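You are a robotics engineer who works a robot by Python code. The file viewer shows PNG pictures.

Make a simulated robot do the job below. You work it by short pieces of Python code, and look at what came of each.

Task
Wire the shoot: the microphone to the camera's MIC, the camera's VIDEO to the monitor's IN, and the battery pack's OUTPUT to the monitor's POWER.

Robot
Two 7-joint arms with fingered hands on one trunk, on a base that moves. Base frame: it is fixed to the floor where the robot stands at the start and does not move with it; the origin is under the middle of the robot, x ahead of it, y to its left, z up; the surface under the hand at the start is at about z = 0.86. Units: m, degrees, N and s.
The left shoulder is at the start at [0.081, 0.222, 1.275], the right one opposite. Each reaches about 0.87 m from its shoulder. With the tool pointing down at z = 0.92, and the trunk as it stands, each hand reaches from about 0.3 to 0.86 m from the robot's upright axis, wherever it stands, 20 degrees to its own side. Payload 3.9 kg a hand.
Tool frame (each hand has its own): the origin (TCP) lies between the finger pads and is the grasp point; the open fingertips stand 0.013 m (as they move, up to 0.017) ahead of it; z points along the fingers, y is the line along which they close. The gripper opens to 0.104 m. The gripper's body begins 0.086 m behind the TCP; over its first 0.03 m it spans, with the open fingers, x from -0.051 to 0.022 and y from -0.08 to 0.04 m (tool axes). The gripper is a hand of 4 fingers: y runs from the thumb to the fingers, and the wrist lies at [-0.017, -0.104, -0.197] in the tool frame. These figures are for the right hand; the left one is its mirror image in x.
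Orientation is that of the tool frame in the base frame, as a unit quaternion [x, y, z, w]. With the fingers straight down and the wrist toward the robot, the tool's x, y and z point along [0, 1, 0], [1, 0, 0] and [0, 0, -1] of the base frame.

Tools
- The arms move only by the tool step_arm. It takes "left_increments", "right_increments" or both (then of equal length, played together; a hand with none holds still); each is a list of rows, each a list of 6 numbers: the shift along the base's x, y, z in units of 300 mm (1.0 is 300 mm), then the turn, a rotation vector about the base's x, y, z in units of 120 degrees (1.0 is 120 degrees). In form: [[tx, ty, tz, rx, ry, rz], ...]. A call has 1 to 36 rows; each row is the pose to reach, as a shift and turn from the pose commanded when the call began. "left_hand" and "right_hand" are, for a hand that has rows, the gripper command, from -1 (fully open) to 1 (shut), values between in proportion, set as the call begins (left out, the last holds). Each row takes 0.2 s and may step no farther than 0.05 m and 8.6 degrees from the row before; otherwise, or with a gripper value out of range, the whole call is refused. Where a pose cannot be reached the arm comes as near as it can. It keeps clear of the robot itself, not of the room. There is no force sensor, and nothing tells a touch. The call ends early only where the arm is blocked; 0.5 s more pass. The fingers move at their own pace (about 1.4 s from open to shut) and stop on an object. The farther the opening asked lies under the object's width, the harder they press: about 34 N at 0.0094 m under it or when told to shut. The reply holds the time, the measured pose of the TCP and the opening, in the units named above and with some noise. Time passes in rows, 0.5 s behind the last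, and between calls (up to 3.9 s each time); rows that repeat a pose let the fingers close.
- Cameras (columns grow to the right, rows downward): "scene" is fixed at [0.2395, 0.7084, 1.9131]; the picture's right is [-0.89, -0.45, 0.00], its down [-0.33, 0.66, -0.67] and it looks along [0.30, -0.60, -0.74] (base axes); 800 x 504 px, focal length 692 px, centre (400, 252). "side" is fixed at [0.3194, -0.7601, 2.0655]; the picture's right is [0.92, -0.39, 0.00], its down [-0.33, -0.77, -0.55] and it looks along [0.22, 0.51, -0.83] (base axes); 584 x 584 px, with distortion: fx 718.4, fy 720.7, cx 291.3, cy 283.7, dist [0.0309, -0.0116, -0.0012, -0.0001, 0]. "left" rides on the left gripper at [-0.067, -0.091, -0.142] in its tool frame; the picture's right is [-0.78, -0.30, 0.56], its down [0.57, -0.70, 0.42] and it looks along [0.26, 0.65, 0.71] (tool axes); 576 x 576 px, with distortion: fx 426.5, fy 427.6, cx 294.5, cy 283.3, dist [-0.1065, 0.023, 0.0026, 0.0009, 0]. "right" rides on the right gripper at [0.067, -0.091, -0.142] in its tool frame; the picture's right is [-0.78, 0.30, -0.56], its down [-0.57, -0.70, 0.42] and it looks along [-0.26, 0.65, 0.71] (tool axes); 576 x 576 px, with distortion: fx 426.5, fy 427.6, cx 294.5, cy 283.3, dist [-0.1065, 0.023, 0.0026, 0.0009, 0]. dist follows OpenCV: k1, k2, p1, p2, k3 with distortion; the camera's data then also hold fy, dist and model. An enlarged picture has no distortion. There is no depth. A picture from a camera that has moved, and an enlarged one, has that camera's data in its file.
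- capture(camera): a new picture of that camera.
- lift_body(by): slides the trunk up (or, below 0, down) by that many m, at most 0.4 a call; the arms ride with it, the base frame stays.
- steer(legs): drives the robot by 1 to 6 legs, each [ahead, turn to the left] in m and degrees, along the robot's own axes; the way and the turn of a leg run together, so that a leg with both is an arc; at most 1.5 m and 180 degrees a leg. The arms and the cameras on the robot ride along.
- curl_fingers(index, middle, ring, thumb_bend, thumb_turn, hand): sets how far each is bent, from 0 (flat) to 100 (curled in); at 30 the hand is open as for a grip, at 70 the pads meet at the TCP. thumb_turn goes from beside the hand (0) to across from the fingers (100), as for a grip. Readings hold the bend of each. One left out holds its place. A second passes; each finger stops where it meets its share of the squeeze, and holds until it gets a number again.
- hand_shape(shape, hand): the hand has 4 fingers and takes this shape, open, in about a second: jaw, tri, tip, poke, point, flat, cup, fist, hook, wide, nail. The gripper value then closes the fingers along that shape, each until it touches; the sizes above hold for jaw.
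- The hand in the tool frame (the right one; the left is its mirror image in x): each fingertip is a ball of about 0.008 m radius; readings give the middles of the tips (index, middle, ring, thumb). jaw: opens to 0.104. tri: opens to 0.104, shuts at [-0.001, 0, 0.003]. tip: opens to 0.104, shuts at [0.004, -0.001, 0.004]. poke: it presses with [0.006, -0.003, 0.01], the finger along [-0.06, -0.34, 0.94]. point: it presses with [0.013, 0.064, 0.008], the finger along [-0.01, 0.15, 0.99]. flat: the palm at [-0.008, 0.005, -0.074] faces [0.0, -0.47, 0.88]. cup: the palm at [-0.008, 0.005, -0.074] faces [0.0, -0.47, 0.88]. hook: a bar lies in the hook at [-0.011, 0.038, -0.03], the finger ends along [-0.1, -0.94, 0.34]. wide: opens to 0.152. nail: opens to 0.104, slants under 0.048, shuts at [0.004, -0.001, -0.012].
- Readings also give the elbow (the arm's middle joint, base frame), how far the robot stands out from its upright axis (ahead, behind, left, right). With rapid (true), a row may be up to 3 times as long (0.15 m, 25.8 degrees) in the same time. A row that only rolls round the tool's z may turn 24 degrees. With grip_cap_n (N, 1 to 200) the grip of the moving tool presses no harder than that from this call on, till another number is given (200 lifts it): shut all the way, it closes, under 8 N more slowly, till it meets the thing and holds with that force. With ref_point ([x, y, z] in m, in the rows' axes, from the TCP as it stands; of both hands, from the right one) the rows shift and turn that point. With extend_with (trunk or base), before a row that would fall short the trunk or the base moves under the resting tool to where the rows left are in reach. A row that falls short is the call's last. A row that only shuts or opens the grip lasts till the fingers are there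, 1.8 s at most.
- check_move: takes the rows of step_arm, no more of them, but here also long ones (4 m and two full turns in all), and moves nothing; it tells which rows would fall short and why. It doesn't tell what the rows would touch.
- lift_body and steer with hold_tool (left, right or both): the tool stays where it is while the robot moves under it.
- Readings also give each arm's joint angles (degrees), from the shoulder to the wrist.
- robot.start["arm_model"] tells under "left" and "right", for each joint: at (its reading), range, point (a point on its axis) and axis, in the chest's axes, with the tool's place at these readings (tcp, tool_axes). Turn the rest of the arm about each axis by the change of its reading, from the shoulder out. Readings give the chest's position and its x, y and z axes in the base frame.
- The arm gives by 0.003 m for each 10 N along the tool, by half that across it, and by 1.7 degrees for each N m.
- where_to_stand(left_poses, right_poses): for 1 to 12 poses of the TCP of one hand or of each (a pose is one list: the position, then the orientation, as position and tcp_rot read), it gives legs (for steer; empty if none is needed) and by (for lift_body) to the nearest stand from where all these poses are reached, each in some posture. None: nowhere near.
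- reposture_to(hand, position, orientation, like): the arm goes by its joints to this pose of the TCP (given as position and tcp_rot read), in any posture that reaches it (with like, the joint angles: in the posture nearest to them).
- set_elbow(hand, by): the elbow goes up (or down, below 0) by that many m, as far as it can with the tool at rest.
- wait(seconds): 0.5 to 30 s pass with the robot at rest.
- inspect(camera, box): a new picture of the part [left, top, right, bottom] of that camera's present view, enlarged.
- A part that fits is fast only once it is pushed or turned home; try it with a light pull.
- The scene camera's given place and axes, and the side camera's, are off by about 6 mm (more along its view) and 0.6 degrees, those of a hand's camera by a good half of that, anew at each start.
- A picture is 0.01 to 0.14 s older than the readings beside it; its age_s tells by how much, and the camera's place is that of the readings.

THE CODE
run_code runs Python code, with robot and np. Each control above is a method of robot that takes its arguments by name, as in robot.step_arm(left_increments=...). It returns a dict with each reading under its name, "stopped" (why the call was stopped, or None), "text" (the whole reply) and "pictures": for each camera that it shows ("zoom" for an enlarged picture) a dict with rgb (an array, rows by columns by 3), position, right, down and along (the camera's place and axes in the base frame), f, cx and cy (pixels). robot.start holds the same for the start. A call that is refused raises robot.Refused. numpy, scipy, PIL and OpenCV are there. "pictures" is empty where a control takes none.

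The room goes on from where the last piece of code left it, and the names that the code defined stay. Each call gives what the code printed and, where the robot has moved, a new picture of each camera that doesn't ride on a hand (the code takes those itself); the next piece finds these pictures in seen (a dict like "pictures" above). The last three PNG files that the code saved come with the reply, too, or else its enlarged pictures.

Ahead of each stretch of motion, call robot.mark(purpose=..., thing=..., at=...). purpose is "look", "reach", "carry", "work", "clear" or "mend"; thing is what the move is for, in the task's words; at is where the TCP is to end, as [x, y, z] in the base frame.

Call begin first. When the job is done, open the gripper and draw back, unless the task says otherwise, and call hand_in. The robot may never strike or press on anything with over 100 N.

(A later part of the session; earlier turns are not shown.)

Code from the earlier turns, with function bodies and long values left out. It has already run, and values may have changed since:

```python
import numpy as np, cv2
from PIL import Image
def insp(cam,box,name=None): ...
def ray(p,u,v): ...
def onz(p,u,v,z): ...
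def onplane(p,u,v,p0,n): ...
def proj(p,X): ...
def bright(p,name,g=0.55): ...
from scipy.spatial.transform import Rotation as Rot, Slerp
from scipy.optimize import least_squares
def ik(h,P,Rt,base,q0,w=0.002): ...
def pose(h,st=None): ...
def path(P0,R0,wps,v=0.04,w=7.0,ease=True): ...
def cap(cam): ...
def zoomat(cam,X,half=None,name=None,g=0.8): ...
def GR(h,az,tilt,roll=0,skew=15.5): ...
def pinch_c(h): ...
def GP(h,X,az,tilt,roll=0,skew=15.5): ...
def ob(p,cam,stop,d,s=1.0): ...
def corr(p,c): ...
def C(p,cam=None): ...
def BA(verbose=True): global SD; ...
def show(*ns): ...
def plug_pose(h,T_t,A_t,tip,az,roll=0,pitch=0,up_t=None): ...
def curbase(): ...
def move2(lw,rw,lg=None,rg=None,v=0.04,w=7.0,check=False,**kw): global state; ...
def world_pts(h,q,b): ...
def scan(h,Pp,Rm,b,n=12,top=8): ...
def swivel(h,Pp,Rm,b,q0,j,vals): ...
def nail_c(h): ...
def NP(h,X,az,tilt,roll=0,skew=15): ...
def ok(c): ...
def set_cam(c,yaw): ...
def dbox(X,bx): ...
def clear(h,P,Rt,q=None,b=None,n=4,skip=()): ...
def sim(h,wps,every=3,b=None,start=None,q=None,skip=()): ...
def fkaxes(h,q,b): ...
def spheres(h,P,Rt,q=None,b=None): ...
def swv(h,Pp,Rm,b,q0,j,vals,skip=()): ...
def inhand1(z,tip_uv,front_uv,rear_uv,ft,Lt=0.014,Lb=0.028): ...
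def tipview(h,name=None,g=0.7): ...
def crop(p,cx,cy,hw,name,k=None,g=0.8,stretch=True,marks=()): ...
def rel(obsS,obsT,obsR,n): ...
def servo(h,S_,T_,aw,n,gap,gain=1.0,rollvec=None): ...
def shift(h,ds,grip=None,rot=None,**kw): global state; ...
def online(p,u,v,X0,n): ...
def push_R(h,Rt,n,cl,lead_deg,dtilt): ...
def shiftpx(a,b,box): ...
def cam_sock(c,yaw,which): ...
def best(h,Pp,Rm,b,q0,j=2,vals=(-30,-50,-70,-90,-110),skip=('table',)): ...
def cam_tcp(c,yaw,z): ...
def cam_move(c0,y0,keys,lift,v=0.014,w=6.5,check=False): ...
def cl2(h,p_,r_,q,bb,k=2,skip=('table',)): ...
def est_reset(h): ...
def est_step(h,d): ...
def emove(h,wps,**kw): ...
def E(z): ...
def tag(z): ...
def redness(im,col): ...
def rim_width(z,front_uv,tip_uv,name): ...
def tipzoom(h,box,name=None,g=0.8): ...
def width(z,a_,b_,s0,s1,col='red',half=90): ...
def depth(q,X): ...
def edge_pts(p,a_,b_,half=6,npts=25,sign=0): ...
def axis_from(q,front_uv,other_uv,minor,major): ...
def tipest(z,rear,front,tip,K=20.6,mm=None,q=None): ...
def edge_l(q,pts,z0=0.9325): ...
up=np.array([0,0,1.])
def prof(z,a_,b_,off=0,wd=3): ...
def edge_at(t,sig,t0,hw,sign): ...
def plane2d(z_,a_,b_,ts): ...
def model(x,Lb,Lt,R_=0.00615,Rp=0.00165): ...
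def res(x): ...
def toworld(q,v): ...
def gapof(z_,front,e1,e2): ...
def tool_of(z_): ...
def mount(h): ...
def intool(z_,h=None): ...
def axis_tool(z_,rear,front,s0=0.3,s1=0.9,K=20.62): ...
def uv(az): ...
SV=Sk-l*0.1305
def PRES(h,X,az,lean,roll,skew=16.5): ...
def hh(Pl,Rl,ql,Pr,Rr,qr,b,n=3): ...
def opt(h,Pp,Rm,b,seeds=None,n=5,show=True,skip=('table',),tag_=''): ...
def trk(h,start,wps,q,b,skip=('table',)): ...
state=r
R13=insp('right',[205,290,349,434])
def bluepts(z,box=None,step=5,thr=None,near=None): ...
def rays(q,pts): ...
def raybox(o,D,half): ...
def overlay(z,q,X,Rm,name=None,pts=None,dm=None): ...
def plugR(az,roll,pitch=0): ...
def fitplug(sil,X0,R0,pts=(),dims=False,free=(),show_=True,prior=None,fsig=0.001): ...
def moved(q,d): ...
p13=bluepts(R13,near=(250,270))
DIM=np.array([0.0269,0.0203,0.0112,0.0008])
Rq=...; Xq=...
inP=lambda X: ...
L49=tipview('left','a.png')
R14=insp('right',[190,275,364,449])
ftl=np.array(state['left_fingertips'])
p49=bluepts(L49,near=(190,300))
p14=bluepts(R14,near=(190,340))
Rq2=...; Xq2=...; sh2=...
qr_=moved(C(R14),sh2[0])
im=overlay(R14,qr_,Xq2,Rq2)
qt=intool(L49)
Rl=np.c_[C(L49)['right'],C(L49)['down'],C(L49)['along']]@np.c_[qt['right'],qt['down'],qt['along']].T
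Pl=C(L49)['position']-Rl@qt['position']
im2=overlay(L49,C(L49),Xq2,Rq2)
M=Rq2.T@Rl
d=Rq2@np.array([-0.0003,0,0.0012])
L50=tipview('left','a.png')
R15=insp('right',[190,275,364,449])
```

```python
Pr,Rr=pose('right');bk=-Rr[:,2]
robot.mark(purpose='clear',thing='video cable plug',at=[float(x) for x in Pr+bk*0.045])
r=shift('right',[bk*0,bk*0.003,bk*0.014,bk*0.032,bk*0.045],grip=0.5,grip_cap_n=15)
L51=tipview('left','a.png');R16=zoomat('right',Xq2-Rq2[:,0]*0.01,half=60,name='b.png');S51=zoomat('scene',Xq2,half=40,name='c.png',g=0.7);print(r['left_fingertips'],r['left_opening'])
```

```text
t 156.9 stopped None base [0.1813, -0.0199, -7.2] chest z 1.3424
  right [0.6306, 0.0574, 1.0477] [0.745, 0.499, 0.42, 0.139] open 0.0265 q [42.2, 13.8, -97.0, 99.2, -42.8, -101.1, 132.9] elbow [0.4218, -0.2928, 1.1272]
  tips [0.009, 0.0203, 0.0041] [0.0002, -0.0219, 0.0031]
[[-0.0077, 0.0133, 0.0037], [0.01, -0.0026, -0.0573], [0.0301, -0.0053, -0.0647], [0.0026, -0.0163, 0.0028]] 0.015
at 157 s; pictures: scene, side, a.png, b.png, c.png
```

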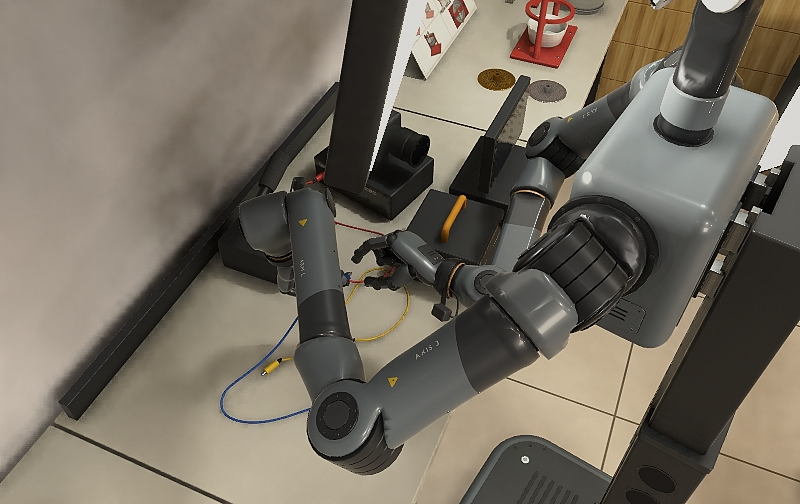

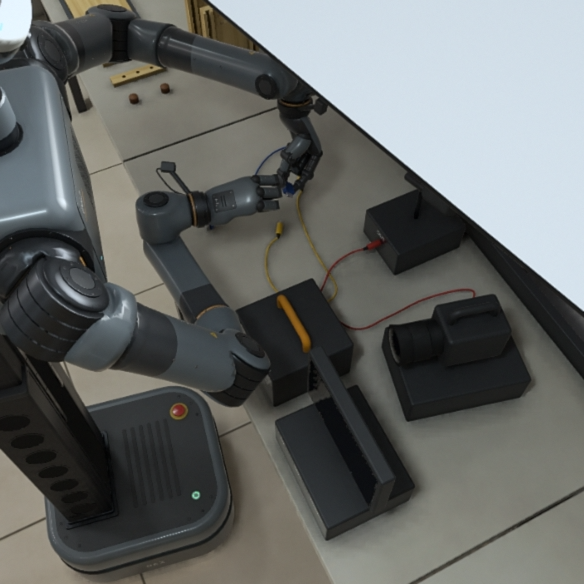

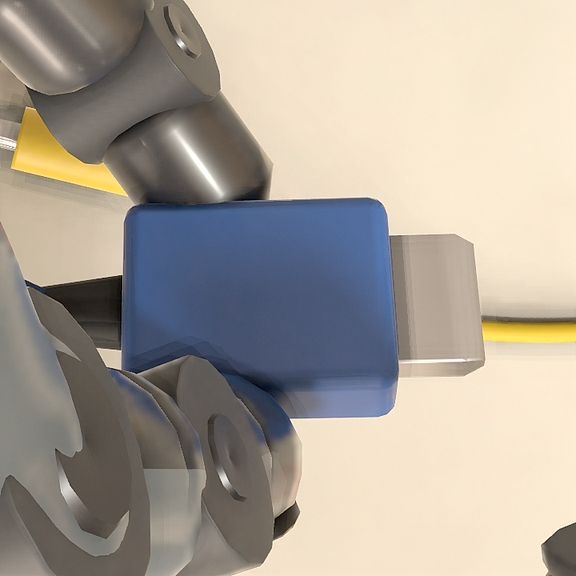

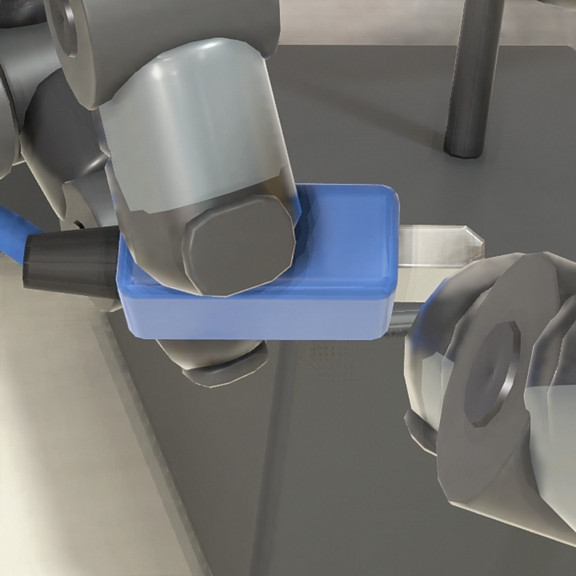

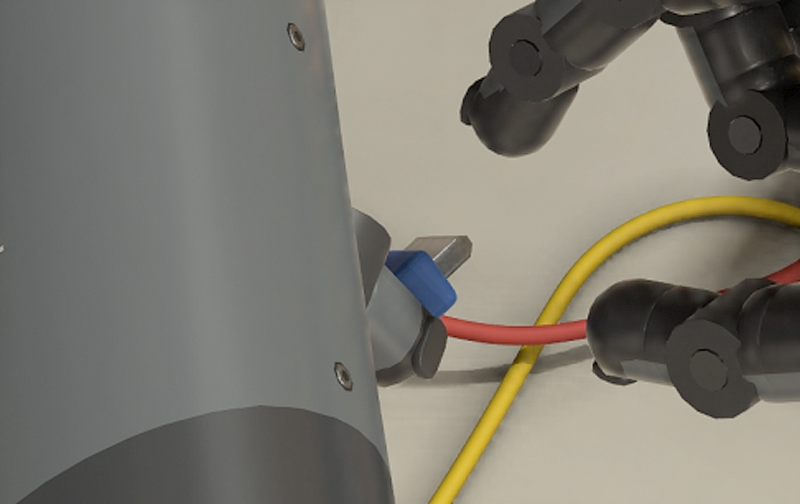

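```python
p51=bluepts(L51,near=(250,280));p16=bluepts(R16,near=(350,260));D51=zoomat('side',Xq2,half=40);ps51=bluepts(S51,near=(425,280))
print('three views');X3,R3,_,sh3=fitplug([(C(L51),p51,1e-4),(C(R16),p16,1e-4),(C(S51),ps51,2e-4)],Xq2,Rq2,free=(1,2),fsig=0.003)
def lowest(X,Rm): 
    h_=DIM[:3]/2-DIM[3];return X[2]-Rm[2,0]*DIM[0]/2-np.abs(Rm[2])@h_-DIM[3]
def init_from(z_,front,az,roll,zc):
    return onz(C(z_),*front,zc),plugR(az,roll)
for nm,near,fr,az,roll in[('L46b',(300,270),(380,268),-125,90),('L42',(380,430),(445,418),-131,57),('L43',(350,400),(430,380),-124.3,60),('L45',(300,340),(415,357),-125,78),('L44b',(290,220),(328,232),-127,22)]:
    z_=globals()[nm];p=bluepts(z_,near=near);X0,R0=init_from(z_,fr,az,roll,0.870)
    X,Rm,_,_=fitplug([(C(z_),p,1e-4)],X0,R0,prior=lambda X,Rm:Rot.from_matrix(Rm@R0.T).as_rotvec()/0.03);print('   ',nm,'lowest',round(lowest(X,Rm),4),'dist',round(np.linalg.norm(X-C(z_)['position']),4))
ims=[overlay(L51,C(L51),X3,R3,pts=p51),overlay(R16,moved(C(R16),sh3[0]),X3,R3,pts=p16)];Image.fromarray(np.hstack(ims)).save('a.png')
bright(D51,'b.png',0.7)
```

```text
three views
shoulder [0.666  0.0653 1.0221] az -103.7 pitch 4.6 roll -39.5 dims [26.9 20.3 11.2  0.8] inliers [0.5, 0.54, 0.59] shifts [ 3.4 -0.2  1.1  1.  -0.6  2.5]
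shoulder [0.5652 0.115  0.8604] az -126.0 pitch -1.6 roll 91.0 dims [26.9 20.3 11.2  0.8] inliers [0.77] shifts []
    L46b lowest 0.8502 dist 0.4256
shoulder [0.5551 0.1271 0.8718] az -132.6 pitch -0.7 roll 59.6 dims [26.9 20.3 11.2  0.8] inliers [0.66] shifts []
    L42 lowest 0.8605 dist 0.1796
shoulder [0.5659 0.1184 0.8716] az -124.4 pitch -0.2 roll 63.3 dims [26.9 20.3 11.2  0.8] inliers [0.7] shifts []
    L43 lowest 0.8603 dist 0.18
shoulder [0.5699 0.1126 0.8724] az -124.9 pitch -0.3 roll 80.1 dims [26.9 20.3 11.2  0.8] inliers [0.72] shifts []
    L45 lowest 0.8616 dist 0.1769
shoulder [0.576 0.11  0.871] az -126.2 pitch 0.2 roll 21.6 dims [26.9 20.3 11.2  0.8] inliers [0.59] shifts []
    L44b lowest 0.8622 dist 0.1806
at 157 s; pictures: a.png, b.png
```

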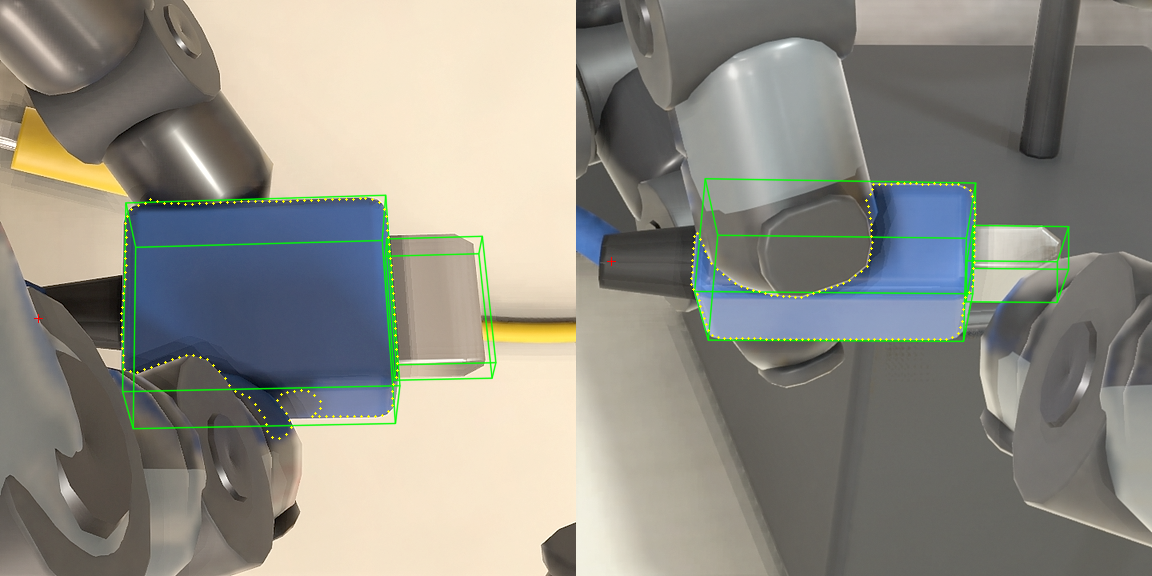

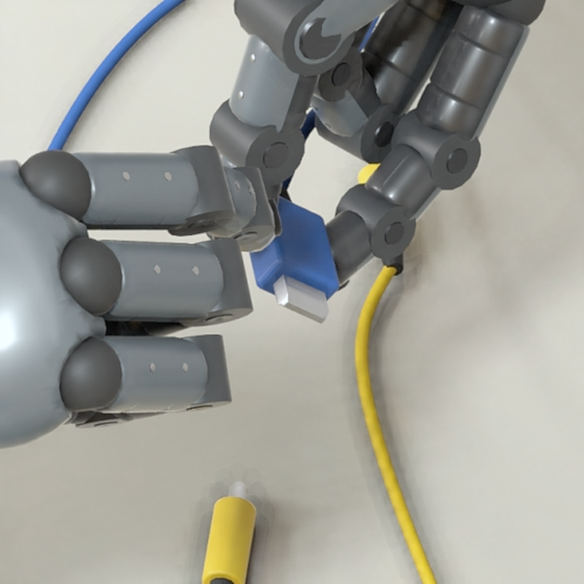

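```python
crop(L51,430,300,90,'a1.png',k=4);crop(R16,440,255,60,'a2.png',k=6);crop(S51,440,260,40,'a3.png',k=9,g=0.6);crop(D51,298,290,40,'a4.png',k=9)
I_=[np.array(Image.open('a%d.png'%i)) for i in(1,2,3,4)];Image.fromarray(np.vstack([np.hstack(I_[:2]),np.hstack(I_[2:])])).save('a.png')
```

```text
a1.png origin 340 210 scale 4
a2.png origin 380 195 scale 6
a3.png origin 400 220 scale 9
a4.png origin 258 250 scale 9
at 157 s; pictures: a3.png, a4.png, a.png
```

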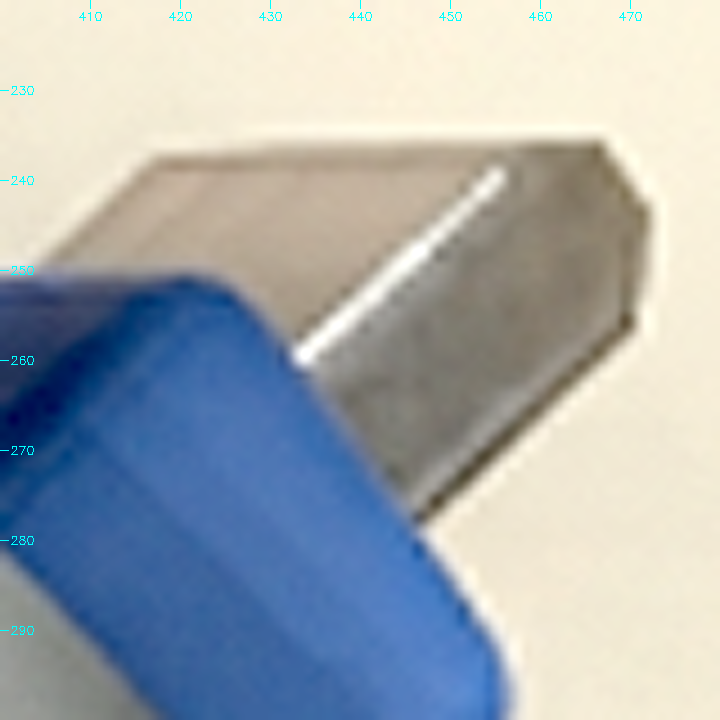

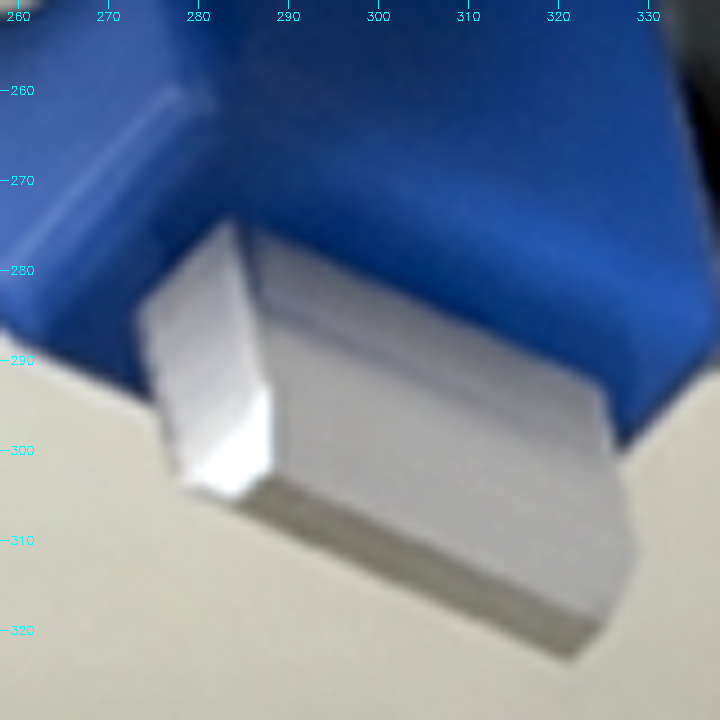

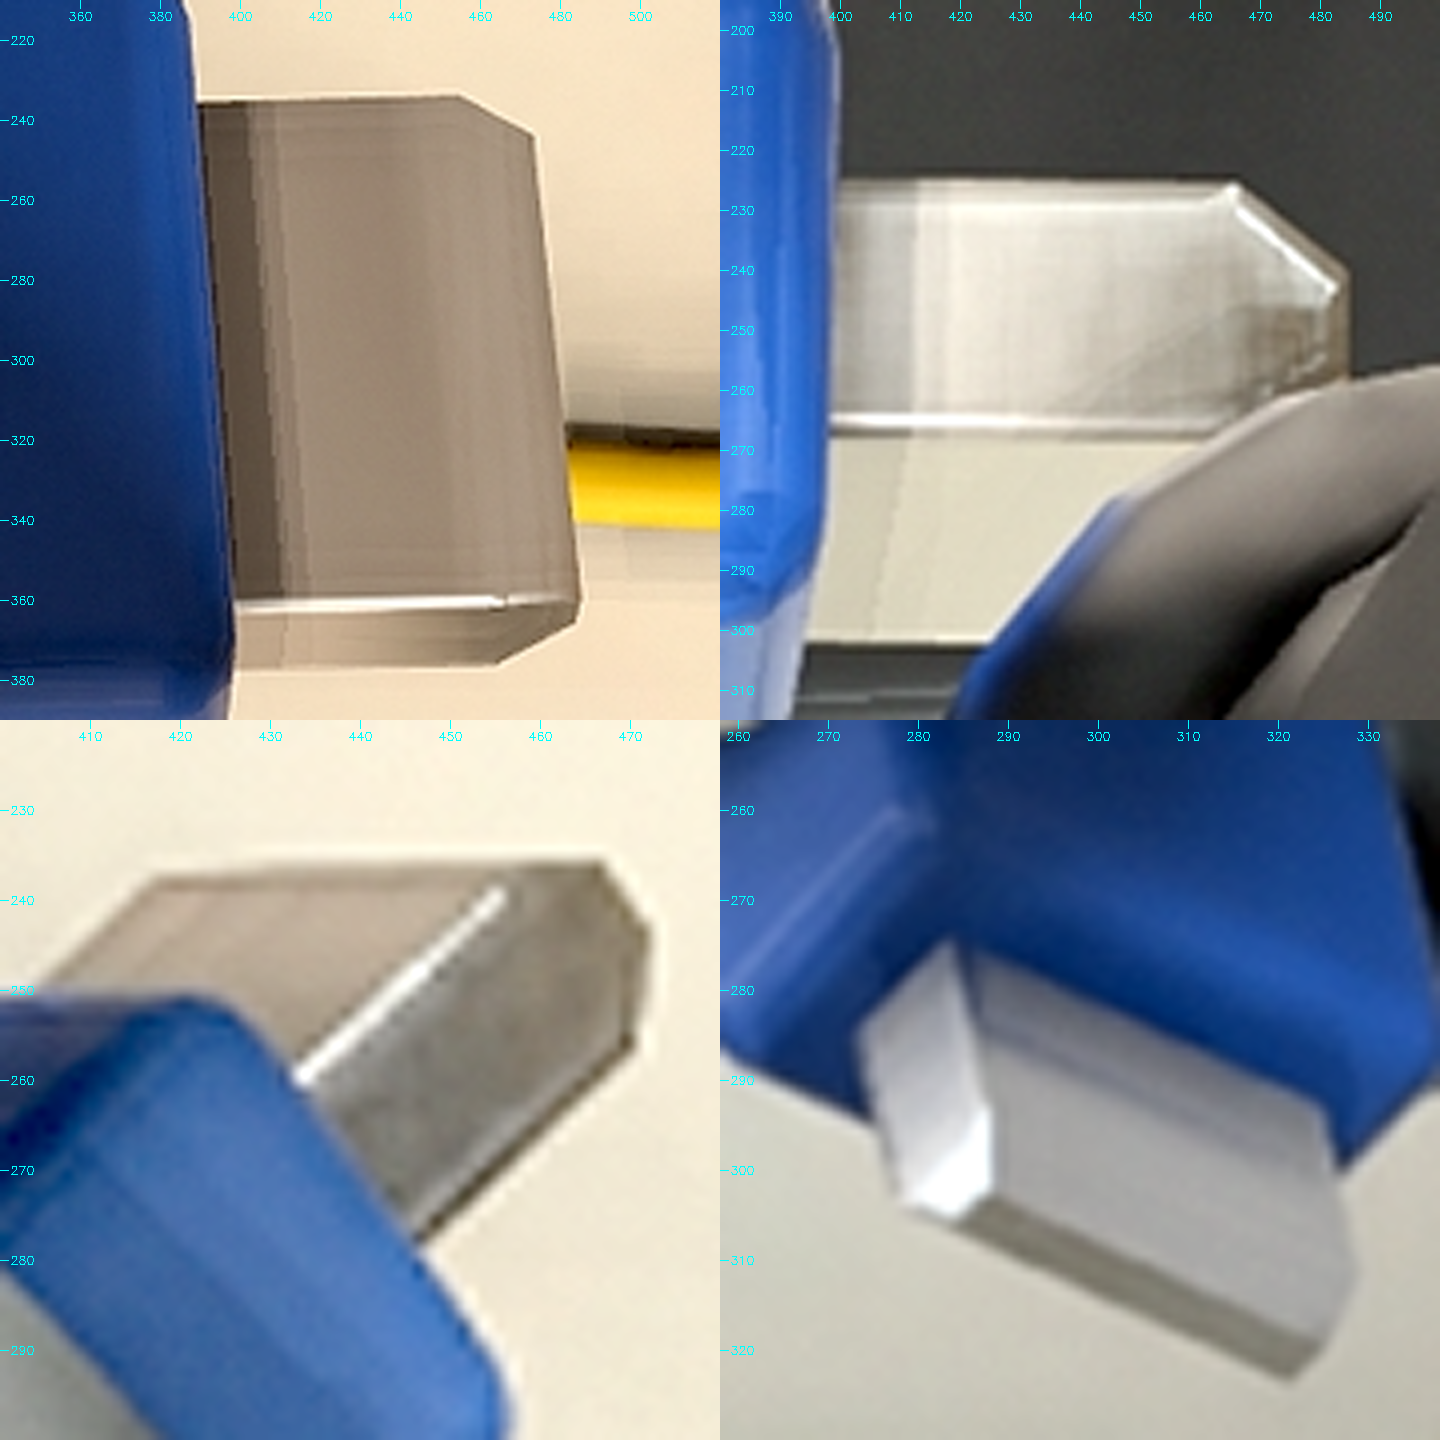

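```python
TAB=np.array([0.0075,0.0068,0.0022,0.0094,0.0062,0.0009])
def tabpt(k,tb=None):
    tb=TAB if tb is None else tb
    if k=='N': return np.array([-0.037,0,0])
    sy=1 if k[1]=='+' else -1;sz=1 if k[2]=='+' else -1
    return {'B':np.array([0,sy*tb[1],sz*tb[2]]),'C':np.array([tb[0],sy*tb[1],sz*tb[2]]),'E':np.array([tb[3],sy*tb[4],sz*tb[5]])}[k[0]]
def fittab(views,X0,R0,cal=False,lines=(),show_=True,prior=None):
    """views: (camera, {name:uv}, sigma px, sigma of the camera's place); lines: (view index, outline points of the body, sigma m)"""
    RS=[(i,)+rays(views[i][0],p)+(s,) for i,p,s in lines];nv=len(views)
    def f(x):
        X=X0+x[:3];Rm=R0@Rot.from_rotvec(x[3:6]).as_matrix();tb=TAB+(x[6:12] if cal else 0);dm=DIM+(x[12:16] if cal else 0);sh=x[16:].reshape(-1,3);out=[x[6:12]/0.001,x[12:16]/np.array([.0006,.0006,.0006,.0002])]
        for (q,d,s,sp),t in zip(views,sh):
            out.append(t/sp)
            for k,u in d.items(): out.append((proj(q,X-t+Rm@tabpt(k,tb))-u)/(s*(3 if k=='N' else 1)))
        for i,o,D,s in RS: out.append((raybox(Rm.T@(o+sh[i]-X)+[dm[0]/2,0,0],D@Rm,dm[:3]/2-dm[3])-dm[3])/s)
        if prior is not None: out.append(np.atleast_1d(prior(X,Rm)))
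        return np.concatenate(out)
    xs=np.r_[[1e-3]*3,[.05]*3,[1e-3]*(10+3*nv)]
    def jac(y):
        f0=f(y*xs);return np.array([(f((y+0.004*e)*xs)-f0)/0.004 for e in np.eye(len(y))]).T
    s=least_squares(lambda y:f(y*xs),np.zeros(len(xs)),jac=jac,loss='soft_l1',f_scale=2.5,max_nfev=60);x=s.x*xs
    X=X0+x[:3];Rm=R0@Rot.from_rotvec(x[3:6]).as_matrix();sh=x[16:].reshape(-1,3)
    if show_: print('shoulder',X,'az %.1f pitch %.1f roll %.1f'%(np.degrees(np.arctan2(Rm[1,0],Rm[0,0])),np.degrees(np.arcsin(Rm[2,0])),np.degrees(np.arctan2(Rm[2,1],Rm[2,2]))),'rms',round(np.sqrt(np.mean(s.fun**2)),2),'shifts',np.round(sh*1e3,1).tolist(),('tab',(TAB+x[6:12])*1e3,'dim',(DIM+x[12:16])*1e3) if cal else '')
    return X,Rm,sh,TAB+x[6:12],DIM+x[12:16]
def segs(z_,L,k=4): return np.vstack([edge_pts(z_,a,b,half=4,npts=k) for a,b in L])
vL={'C++':(455,233.7),'E++':(473.5,243.7),'C-+':(466,360.3),'E-+':(485,359.5),'E--':(484,365.5),'C--':(464,376)}
vR={'C-+':(466,225.3),'E-+':(483.5,241),'B-+':(399,225.5),'B--':(398,266.5),'B+-':(394,302.5),'N':(26,262)}
vS={'C-+':(456,238.5),'E-+':(467,235.5),'E--':(472.5,243.5),'C--':(470.3,256),'C++':(417,237.3)}
vD={'B-+':(284,274),'B--':(273,284.5),'B++':(324.5,292.5),'C-+':(288,293),'C--':(277.5,303),'E-+':(288.5,302),'E--':(283.5,306),'E++':(325,319.3),'E+-':(321.3,323.5),'C++':(328.8,311.5)}
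eL=np.vstack([segs(L51,[((275,200),(365,198.5)),((123.5,222),(123,270)),((310,417),(378,415.5)),((387.5,215),(389,232)),((397,382),(396,400))])])
eR=segs(R16,[((135,338.5),(155,338.5)),((280,339),(375,339)),((305,184),(385,185.5)),((399,198),(399,222)),((120,302),(125,325))])
ls=[np.array(z_['position']) for z_ in(L50,L51)]+[np.array(L49['position'])+d];print(np.round(np.array(ls)*1e3,1))
qL_=moved(C(L51),np.mean(ls,0)-L51['position'])
X3,R3,sh3,tb,dm=fittab([(qL_,vL,1,0.0005),(C(R16),vR,1,0.002),(C(S51),vS,1,0.0008),(C(D51),vD,1,0.0008)],X3,R3,cal=True,lines=[(0,eL,1e-4),(1,eR,1e-4)])
qL_=moved(qL_,sh3[0]);print('distance from left camera',np.linalg.norm(X3-qL_['position']))
Image.fromarray(np.hstack([overlay(L51,qL_,X3,R3,pts=eL,dm=dm),overlay(R16,moved(C(R16),sh3[1]),X3,R3,pts=eR,dm=dm)])).save('a.png')
```

```text
[[ 728.6   73.9 1191.4]
 [ 728.2   73.8 1191.7]
 [ 727.6   74.1 1190. ]]
shoulder [0.6654 0.0649 1.0192] az -103.7 pitch 4.8 roll -39.8 rms 0.59 shifts [[-0.2, -0.2, -0.2], [1.6, 0.0, -1.2], [0.1, -0.1, 0.1], [0.1, 0.6, 0.5]] ('tab', array([6.9809, 6.9163, 2.1826, 8.9659, 6.3306, 0.8426]), 'dim', array([27.5545, 20.2664, 11.3197,  1.021 ]))
distance from left camera 0.17913356642808517
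at 157 s; pictures: a.png
```

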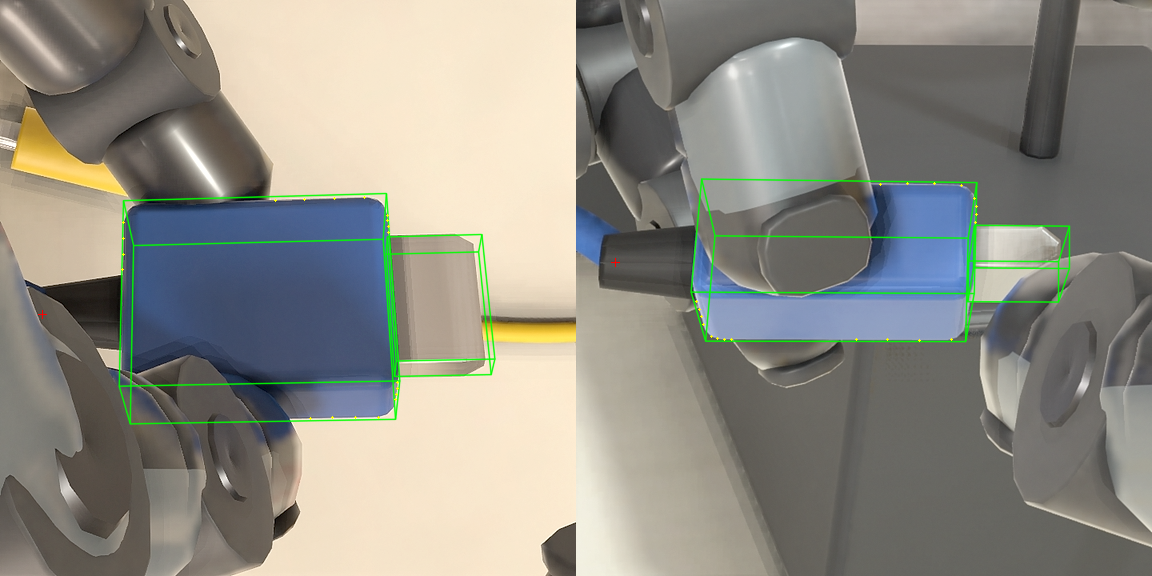

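```python
TAB=tb.copy();DIM=dm.copy()
def camM(q): return np.c_[q['right'],q['down'],q['along']]
def to_tool(z_,q,X,Rm):
    qt=intool(z_);M=camM(qt)@camM(q).T;return qt['position']+M@(X-q['position']),M@Rm
Xt,Rpt=to_tool(L51,qL_,X3,R3);print(Xt,Rpt[:,0],'tips in plug frame',[np.round(Rpt.T@(np.array(state['left_fingertips'][i])-Xt)*1e3,1) for i in(0,3)])
def hd_pose(tipX,az,roll=0,pitch=0,Xt_=None,Rpt_=None):
    """tool pose that puts the middle of the tab's end at tipX"""
    Xt_=Xt if Xt_ is None else Xt_;Rpt_=Rpt if Rpt_ is None else Rpt_
    Rw=plugR(az,roll,pitch);Rt=Rw@Rpt_.T;return np.array(tipX,float)-Rw[:,0]*TAB[3]-Rt@Xt_,Rt
azV=-100.6;nV=uv(azV);lV=np.cross(up,nV)
wl=[hd_pose([0.72,-0.07,1.0],-102,-18,2),hd_pose(SV-nV*0.06+up*0.04-lV*0.012,azV,-3),hd_pose(SV-nV*0.022,azV)]
ql=sim('left',wl,2,skip=('table',));print(sim('left',[hd_pose(SV+nV*0.009,azV)],1,start=wl[-1],q=ql,skip=('table',)))
Pr,Rr=pose('right');Rp=PRES('right',[0,0,0],-92,20,48,skew=22)[1]
wr=[(np.array([0.54,0.0,1.075]),Rr),(np.array([0.455,-0.14,1.065]),Rp),(np.array([0.42,-0.29,1.02]),Rp)]
qr=sim('right',wr,2)
b=curbase();pl=path(*pose('left'),wl);pr=path(Pr,Rr,wr);ql=np.array(state['left_joint angles']);qr=np.array(state['right_joint angles'])
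for i in range(max(len(pl),len(pr))):
    A_=pl[min(i,len(pl)-1)];B_=pr[min(i,len(pr)-1)];ql,_=ik('left',*A_,b,ql);qr,_=ik('right',*B_,b,qr);print(hh(*A_,ql,*B_,qr,b,1),end=' ')
c=move2(wl+[hd_pose(SV+nV*0.012,azV)],wr,check=True)
```

```text
[-0.0181 -0.0073  0.0138] [-0.8116 -0.3242  0.486 ] tips in plug frame [array([-20. ,  15.2,   0.9]), array([-19.2, -16.1,   1.3])]
0 [ 30  55 -37 112  74 -86  76] 0.0 elb [0.45 0.39 1.21] [(0.114, 'idxpip', 'mic'), (0.138, 'knuck', 'mic'), (0.141, 'knuck', 'boom1')]
2 [ 33  47 -44 112  57 -79  84] 0.0 elb [0.47 0.35 1.18] [(0.089, 'idxpip', 'mic'), (0.101, 'knuck', 'boom1'), (0.101, 'ringpip', 'mic')]
4 [ 37  37 -51 104  41 -72  88] 0.0 elb [0.49 0.3  1.17] [(0.067, 'idxpip', 'mic'), (0.067, 'ringpip', 'mic'), (0.073, 'knuck', 'boom2')]
6 [ 41  27 -57  88  28 -61  92] 0.0 elb [0.5  0.25 1.15] [(0.02, 'ringpip', 'mic'), (0.037, 'idxpip', 'mic'), (0.044, 'knuck', 'boom2')]
8 [ 42  16 -62  73  18 -52  97] 0.0 elb [0.5  0.2  1.14] [(0.015, 'ringk', 'mic'), (0.02, 'ringpip', 'mic'), (0.036, 'palm', 'mic')]
9 [ 42  14 -63  69  16 -50  98] 0.0 elb [0.5  0.18 1.14] [(0.008, 'ringk', 'mic'), (0.029, 'palm', 'mic'), (0.029, 'ringpip', 'mic')]
0 [ 44   9 -64  64  15 -50 100] 0.0 elb [0.5  0.16 1.14] [(0.026, 'thumb', 'cam'), (0.031, 'j6', 'bath'), (0.032, 'ringk', 'mic')]
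[ 44.1066   9.4471 -64.0789  64.4558  15.0872 -49.7414  99.6549]
0 [  42   15  -98  103  -44 -103  132] 0.0 elb [ 0.42 -0.3   1.13] [(0.059, 'elbow', 'scr'), (0.095, 'fore0.70', 'bat'), (0.1, 'fore0.50', 'bat')]
2 [  39   21 -103  116  -50 -111  129] 0.0 elb [ 0.4  -0.33  1.12] [(0.075, 'elbow', 'scr'), (0.112, 'ringpip', 'bath'), (0.124, 'fore0.25', 'scr')]
4 [  38   34 -112  127  -57 -113  132] 0.0 elb [ 0.39 -0.39  1.14] [(0.098, 'elbow', 'scr'), (0.1, 'ringpip', 'bath'), (0.114, 'ringpip', 'bat')]
6 [  40   50 -123  136  -66 -109  140] 0.0 elb [ 0.36 -0.46  1.19] [(0.112, 'ringpip', 'bat'), (0.118, 'ringpip', 'bath'), (0.121, 'thumb', 'bat')]
8 [  44   68 -136  137  -76 -103  154] 0.0 elb [ 0.33 -0.51  1.26] [(0.114, 'ringpip', 'bat'), (0.116, 'ringpip', 'scr'), (0.129, 'idxpip', 'scr')]
10 [  48   81 -144  132  -83  -98  169] 0.0 elb [ 0.29 -0.53  1.31] [(0.107, 'idxpip', 'scr'), (0.114, 'ringpip', 'bat'), (0.115, 'ringpip', 'scr')]
12 [  11   93 -104  130  -90  -84  170] 0.0137 elb [ 0.2  -0.54  1.33] [(0.109, 'idxpip', 'scr'), (0.117, 'ringpip', 'mon'), (0.121, 'ringpip', 'scr')]
[(0.062, 'thumb', 'idxpip')] [(0.092, 'j6', 'idxpip')] [(0.085, 'j6', 'idxpip')] [(0.087, 'j6', 'idxpip')] [(0.103, 'j6', 'idxpip')] [(0.124, 'j6', 'idxpip')] [(0.145, 'j6', 'idxpip')] [(0.16, 'j6', 'idxpip')] [(0.179, 'j6', 'idxpip')] [(0.199, 'j6', 'idxpip')] [(0.222, 'j6', 'idxpip')] [(0.24, 'j6', 'idxpip')] [(0.248, 'j6', 'idxpip')] 13 right hand would fall short: row 13 (row 13: joint 7 at its end (1 is at the shoulder); short by 0.008 m and 2.0 degrees; another posture of the arm reaches the last pose; with extend_with the robot looks for a place from which the rows are in reach)
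left fingertips at the last pose, as now bent (base frame): [[0.808, -0.222, 0.899], [0.793, -0.178, 0.946], [0.786, -0.159, 0.945], [0.776, -0.217, 0.9]]
right fingertips at the last pose, as now bent (base frame): [[0.438, -0.289, 1.034], [0.384, -0.313, 1.041], [0.376, -0.331, 1.035], [0.407, -0.281, 1.005]]
at 157 s; pictures: scene, side
```

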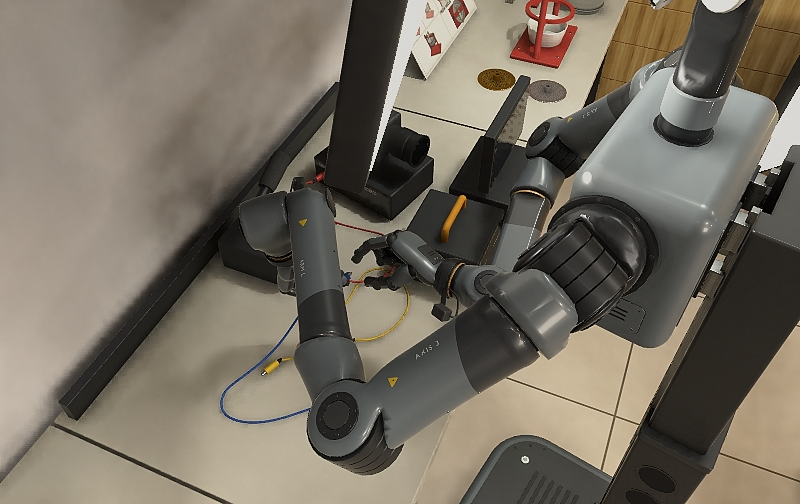

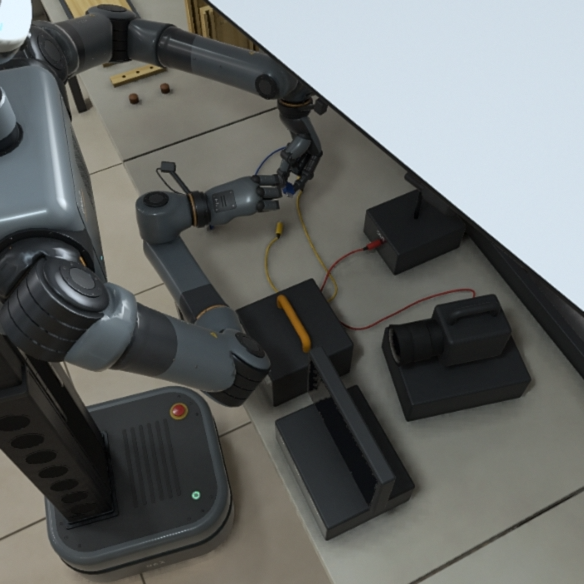

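```python
Dm=zoomat('side',np.array([0.49,-0.38,0.89]),half=75,name='a.png',g=0.5)
b=curbase()
SI=np.array([0.48,-0.35,0.899])
for tl in(30,42):
    for rl in(90,-90,60):
        opt('right',*GP('right',SI-uv(2)*0.02,2,tl,rl,22),b,tag_='IN tilt %d roll %d'%(tl,rl),skip=())
for azp in(130,160,190):
    opt('right',*GP('right',[0.56,0.16,0.874],azp,40,0,22),b,tag_='pick %d'%azp,skip=())
print(clear('right',*GP('right',[0.56,0.16,0.874],160,40,0,22),n=3))
```

```text
IN tilt 30 roll 90 [ -13   81  -49   90  -24   53 -117] m 53 elb [ 0.17 -0.53  1.27] [(0.016, 'hcam', 'mon'), (0.038, 'knuck', 'table')]
IN tilt 30 roll -90 [-22  -7 -19  70  44 106 -29] m 8 elb [ 0.15 -0.19  1.07] [(-0.033, 'hcam', 'table'), (0.001, 'j6', 'table')]
IN tilt 30 roll 60 [-15  96 -47 111 -53  22 -89] m 33 elb [ 0.18 -0.54  1.35] [(0.057, 'knuck', 'table'), (0.058, 'knuck', 'mon')]
IN tilt 42 roll 90 [ -20   83  -48   99  -11   42 -123] m 45 elb [ 0.15 -0.53  1.29] [(0.041, 'hcam', 'mon'), (0.051, 'knuck', 'table')]
IN tilt 42 roll -90 [-27  -1 -23  74  43 101 -23] m 14 elb [ 0.12 -0.21  1.07] [(0.004, 'hcam', 'table'), (0.036, 'heel', 'table')]
IN tilt 42 roll 60 [-30  93 -38 115 -42   9 -99] m 28 elb [ 0.15 -0.53  1.34] [(0.064, 'knuck', 'table'), (0.072, 'heel', 'mon')]
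pick 130 [  58   16  -91   74 -115   24 -117] m 38 elb [ 0.48 -0.29  1.2 ] [(0.037, 'fore0.70', 'bath'), (0.038, 'ringk', 'table')]
pick 160 [ 56   9 -86  77  84 -39  24] m 32 elb [ 0.47 -0.26  1.18] [(0.038, 'elbow', 'scr'), (0.038, 'ringk', 'table')]
pick 190 [ 62 -14 -77  37 105 -65 -25] m 9 elb [ 0.47 -0.14  1.2 ] [(0.038, 'ringk', 'table'), (0.054, 'palm', 'table')]
[(0.002, 'ringpip', 'table'), (0.027, 'idxpip', 'table'), (0.038, 'ringk', 'table')]
at 157 s; pictures: a.png
```

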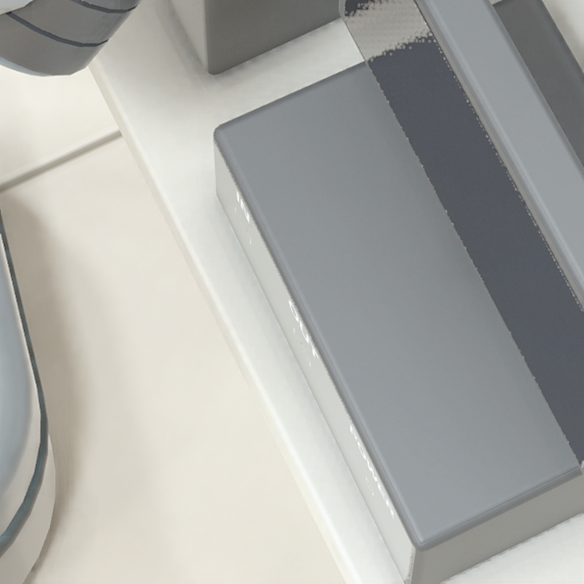

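```python
q=C(Dm);print('face',onz(q,216,135,0.930),onz(q,417,548,0.930),'edge',onz(q,135,152,0.859),onz(q,345,570,0.859),'IN',onplane(q,243,208,[0.481,-0.35,0.9],uv(2.3)))
wl=[hd_pose([0.715,-0.07,1.0],-102,-18,2),hd_pose(SV-nV*0.045+up*0.045-lV*0.022,azV,-3),hd_pose(SV-nV*0.015,azV)]
ql=sim('left',wl,2,skip=('table',))
def slerpR(A,B_,t): return Rot.from_rotvec(Rot.from_matrix(B_@A.T).as_rotvec()*t).as_matrix()@A
Rk=GR('right',135,25,0,22)
wr=[(np.array([0.555,0.01,1.08]),slerpR(Rr,Rk,0.25)),(np.array([0.50,-0.07,1.09]),slerpR(Rr,Rk,0.6)),(np.array([0.47,-0.13,1.08]),Rk)]
qr=sim('right',wr,2)
def simboth(wl,wr,v=0.04,w=7):
    b=curbase();pl=path(*pose('left'),wl,v,w);pr=path(*pose('right'),wr,v,w);ql=np.array(state['left_joint angles']);qr=np.array(state['right_joint angles']);out=[]
    for i in range(max(len(pl),len(pr))):
        A_=pl[min(i,len(pl)-1)];B_=pr[min(i,len(pr)-1)];ql,_=ik('left',*A_,b,ql);qr,_=ik('right',*B_,b,qr);out.append(hh(*A_,ql,*B_,qr,b,1)[0]+(i,))
    print('hands nearest',sorted(out)[:3],'end',out[-1])
simboth(wl,wr,0.035)
c=move2(wl+[hd_pose(SV+nV*0.012,azV)],wr,check=True,v=0.035)
```

```text
face [ 0.4781 -0.318   0.93  ] [ 0.485  -0.5109  0.93  ] edge [ 0.4508 -0.2834  0.859 ] [ 0.4638 -0.4916  0.859 ] IN [ 0.4806 -0.3412  0.8969]
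0 [ 30  55 -37 113  74 -86  77] 0.0 elb [0.45 0.39 1.21] [(0.114, 'idxpip', 'mic'), (0.138, 'knuck', 'mic'), (0.141, 'knuck', 'boom1')]
2 [ 33  47 -44 112  56 -79  84] 0.0 elb [0.47 0.35 1.18] [(0.09, 'idxpip', 'mic'), (0.102, 'ringpip', 'mic'), (0.103, 'knuck', 'boom1')]
4 [ 37  37 -52 105  39 -72  90] 0.0 elb [0.49 0.3  1.16] [(0.07, 'idxpip', 'mic'), (0.072, 'ringpip', 'mic'), (0.08, 'knuck', 'boom2')]
6 [ 40  26 -58  90  26 -63  94] 0.0 elb [0.5  0.24 1.15] [(0.033, 'ringpip', 'mic'), (0.047, 'idxpip', 'mic'), (0.06, 'knuck', 'boom2')]
8 [ 43  16 -63  72  17 -52  98] 0.0 elb [0.5  0.19 1.14] [(0.019, 'ringk', 'mic'), (0.03, 'ringpip', 'mic'), (0.04, 'palm', 'mic')]
9 [ 43  13 -64  68  16 -50  99] 0.0 elb [0.5  0.18 1.14] [(0.012, 'ringk', 'mic'), (0.032, 'palm', 'mic'), (0.034, 'j6', 'bat')]
0 [  42   17  -97  106  -42 -101  130] 0.0 elb [ 0.42 -0.31  1.13] [(0.058, 'elbow', 'scr'), (0.098, 'fore0.70', 'bat'), (0.106, 'fore0.50', 'bat')]
2 [ 42  31 -99 129 -37 -98 122] 0.0 elb [ 0.41 -0.38  1.15] [(0.075, 'elbow', 'scr'), (0.111, 'fore0.25', 'scr'), (0.117, 'ringpip', 'bath')]
4 [ -9  31 -68 142 -42 -66  75] 0.0006 elb [ 0.17 -0.37  1.08] [(0.102, 'ringpip', 'bath'), (0.133, 'ringpip', 'bat'), (0.138, 'ringk', 'bath')]
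6 [-56 -21 -65 142 -34 -65  -2] 0.0382 elb [ 0.06 -0.07  1.17] [(0.097, 'ringpip', 'bath'), (0.126, 'idxpip', 'bath'), (0.132, 'ringpip', 'bat')]
8 [ -24  -21  -41  142  -13 -103   -3] 0.0494 elb [ 0.16 -0.12  1.09] [(0.093, 'ringpip', 'bath'), (0.113, 'idxpip', 'bath'), (0.126, 'ringpip', 'bat')]
10 [ -19  -21  -30  142   -2 -113   -9] 0.0389 elb [ 0.18 -0.13  1.08] [(0.085, 'ringpip', 'bath'), (0.102, 'idxpip', 'bath'), (0.107, 'palm', 'scr')]
11 [ -20  -21  -29  142   -1 -113  -11] 0.0382 elb [ 0.18 -0.13  1.08] [(0.083, 'ringpip', 'bath'), (0.099, 'idxpip', 'bath'), (0.104, 'palm', 'scr')]
hands nearest [(0.051, 'j6', 'idxpip', 4), (0.051, 'j6', 'idxpip', 5), (0.054, 'j6', 'idxpip', 6)] end (0.08, 'fore0.70', 'idxpip', 11)
12 right hand would fall short: row 5, 6, 7, 8, 9, 10, 11, 12 (row 5: the arm would meet the robot's body; short by 0.007 m and 2.0 degrees; another posture of the arm reaches the last pose; with extend_with the robot looks for a place from which the rows are in reach)
left fingertips at the last pose, as now bent (base frame): [[0.808, -0.222, 0.899], [0.793, -0.178, 0.946], [0.786, -0.159, 0.945], [0.776, -0.217, 0.9]]
right fingertips at the last pose, as now bent (base frame): [[0.484, -0.113, 1.077], [0.484, -0.155, 1.118], [0.49, -0.175, 1.118], [0.45, -0.138, 1.081]]
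at 157 s; pictures: scene, side
```

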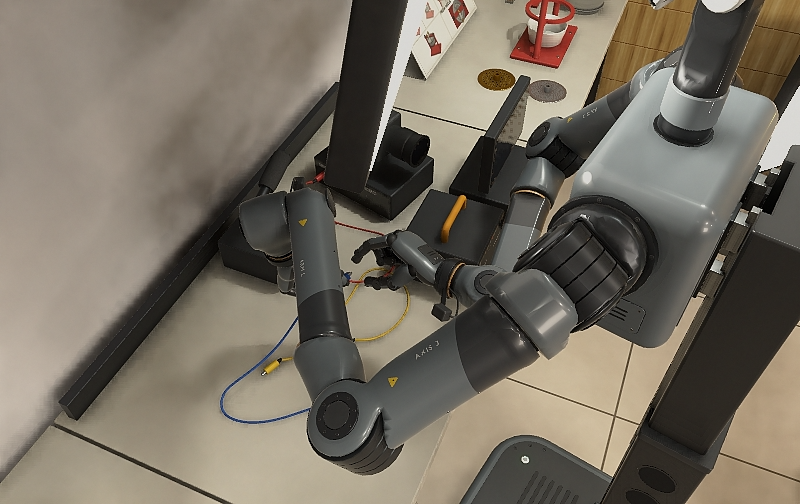

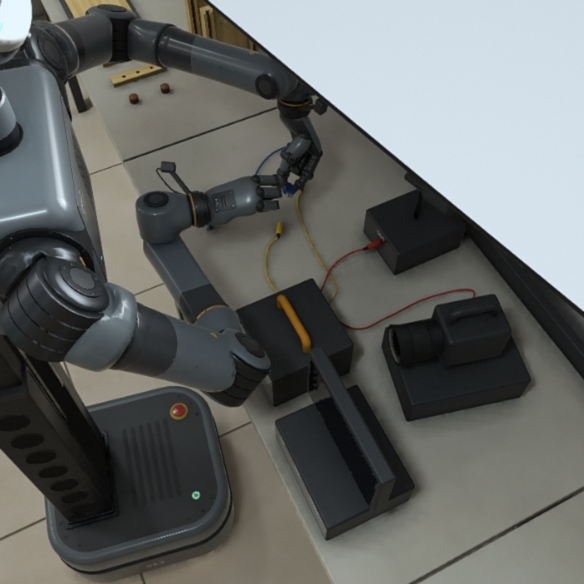

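```python
for azk,Pk in((120,[0.57,-0.23,1.13]),(135,[0.56,-0.22,1.13])):
    Rk=GR('right',azk,15,0,22)
    wr=[(np.array([0.60,-0.02,1.085]),slerpR(Rr,Rk,0.3)),(np.array([0.585,-0.12,1.12]),slerpR(Rr,Rk,0.65)),(np.array(Pk),Rk)]
    qr=sim('right',wr,2);simboth(wl,wr,0.035)
    c=move2(wl+[hd_pose(SV+nV*0.012,azV)],wr,check=True,v=0.035)
```

```text
0 [  42   18  -96  105  -41 -100  130] 0.0 elb [ 0.42 -0.31  1.13] [(0.057, 'elbow', 'scr'), (0.093, 'fore0.70', 'bat'), (0.103, 'fore0.25', 'scr')]
2 [ 43  35 -94 127 -32 -95 122] 0.0 elb [ 0.41 -0.39  1.17] [(0.077, 'elbow', 'scr'), (0.102, 'fore0.25', 'scr'), (0.107, 'ringpip', 'bath')]
4 [ 24  46 -72 142 -22 -81  96] 0.0002 elb [ 0.32 -0.44  1.15] [(0.113, 'ringpip', 'bath'), (0.122, 'thumb', 'bath'), (0.145, 'idxpip', 'bath')]
6 [-20 -21 -39 142 -23 -85   7] 0.0086 elb [ 0.18 -0.12  1.09] [(0.124, 'ringpip', 'scr'), (0.125, 'palm', 'scr'), (0.126, 'ringk', 'scr')]
8 [   1  -21  -14  142   -7 -111   -3] 0.0087 elb [ 0.27 -0.14  1.08] [(0.074, 'ringpip', 'scr'), (0.097, 'ringk', 'scr'), (0.098, 'thumb', 'scr')]
10 [   2  -21   -7  142   -5 -113  -10] 0.0215 elb [ 0.28 -0.15  1.08] [(0.052, 'ringpip', 'scr'), (0.074, 'thumb', 'scr'), (0.089, 'ringk', 'scr')]
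hands nearest [(0.029, 'j6', 'idxpip', 5), (0.034, 'j6', 'idxpip', 4), (0.034, 'j6', 'idxpip', 6)] end (0.108, 'j6', 'idxpip', 10)
12 right hand would fall short: row 6, 7, 8, 9, 10, 11, 12 (row 6: the arm would meet the robot's body; short by 0.004 m and 1.0 degrees; another posture of the arm reaches the last pose; with extend_with the robot looks for a place from which the rows are in reach)
left fingertips at the last pose, as now bent (base frame): [[0.808, -0.222, 0.899], [0.793, -0.178, 0.946], [0.786, -0.159, 0.945], [0.776, -0.217, 0.9]]
right fingertips at the last pose, as now bent (base frame): [[0.589, -0.218, 1.126], [0.574, -0.252, 1.172], [0.574, -0.272, 1.175], [0.548, -0.233, 1.129]]
0 [  43   18  -97  105  -41 -100  130] 0.0 elb [ 0.42 -0.31  1.13] [(0.056, 'elbow', 'scr'), (0.092, 'fore0.70', 'bat'), (0.102, 'fore0.25', 'scr')]
2 [ 45  35 -95 126 -33 -92 122] 0.0 elb [ 0.42 -0.39  1.17] [(0.075, 'elbow', 'scr'), (0.098, 'fore0.25', 'scr'), (0.11, 'ringpip', 'bath')]
4 [ 48  55 -91 142 -19 -79 115] 0.0 elb [ 0.39 -0.47  1.24] [(0.112, 'ringpip', 'bath'), (0.118, 'thumb', 'bath'), (0.133, 'elbow', 'scr')]
6 [-23 -21 -40 142 -17 -81   0] 0.0075 elb [ 0.17 -0.12  1.09] [(0.128, 'ringpip', 'bath'), (0.13, 'thumb', 'bath'), (0.136, 'palm', 'scr')]
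8 [  -2  -21  -18  142   -2 -108   -8] 0.0109 elb [ 0.26 -0.14  1.07] [(0.104, 'ringpip', 'scr'), (0.111, 'palm', 'scr'), (0.114, 'thumb', 'scr')]
10 [   7   12   -6  142   39 -113   12] 0.0154 elb [ 0.28 -0.31  1.06] [(0.07, 'ringpip', 'scr'), (0.081, 'thumb', 'scr'), (0.098, 'palm', 'scr')]
11 [   7   17   -4  142   45 -113   13] 0.0129 elb [ 0.28 -0.34  1.07] [(0.063, 'ringpip', 'scr'), (0.075, 'thumb', 'scr'), (0.095, 'ringk', 'scr')]
hands nearest [(0.01, 'j6', 'idxpip', 5), (0.011, 'j6', 'idxpip', 6), (0.021, 'j6', 'idxpip', 4)] end (0.099, 'j6', 'idxpip', 11)
12 right hand would fall short: row 7, 8, 9, 10, 11, 12 (row 7: the arm would meet the robot's body; short by 0.026 m and 6.0 degrees; another posture of the arm reaches the last pose; with extend_with the robot looks for a place from which the rows are in reach)
left fingertips at the last pose, as now bent (base frame): [[0.808, -0.222, 0.899], [0.793, -0.178, 0.946], [0.786, -0.159, 0.945], [0.776, -0.217, 0.9]]
right fingertips at the last pose, as now bent (base frame): [[0.575, -0.203, 1.126], [0.569, -0.24, 1.172], [0.575, -0.26, 1.175], [0.54, -0.228, 1.129]]
at 157 s; pictures: scene, side
```

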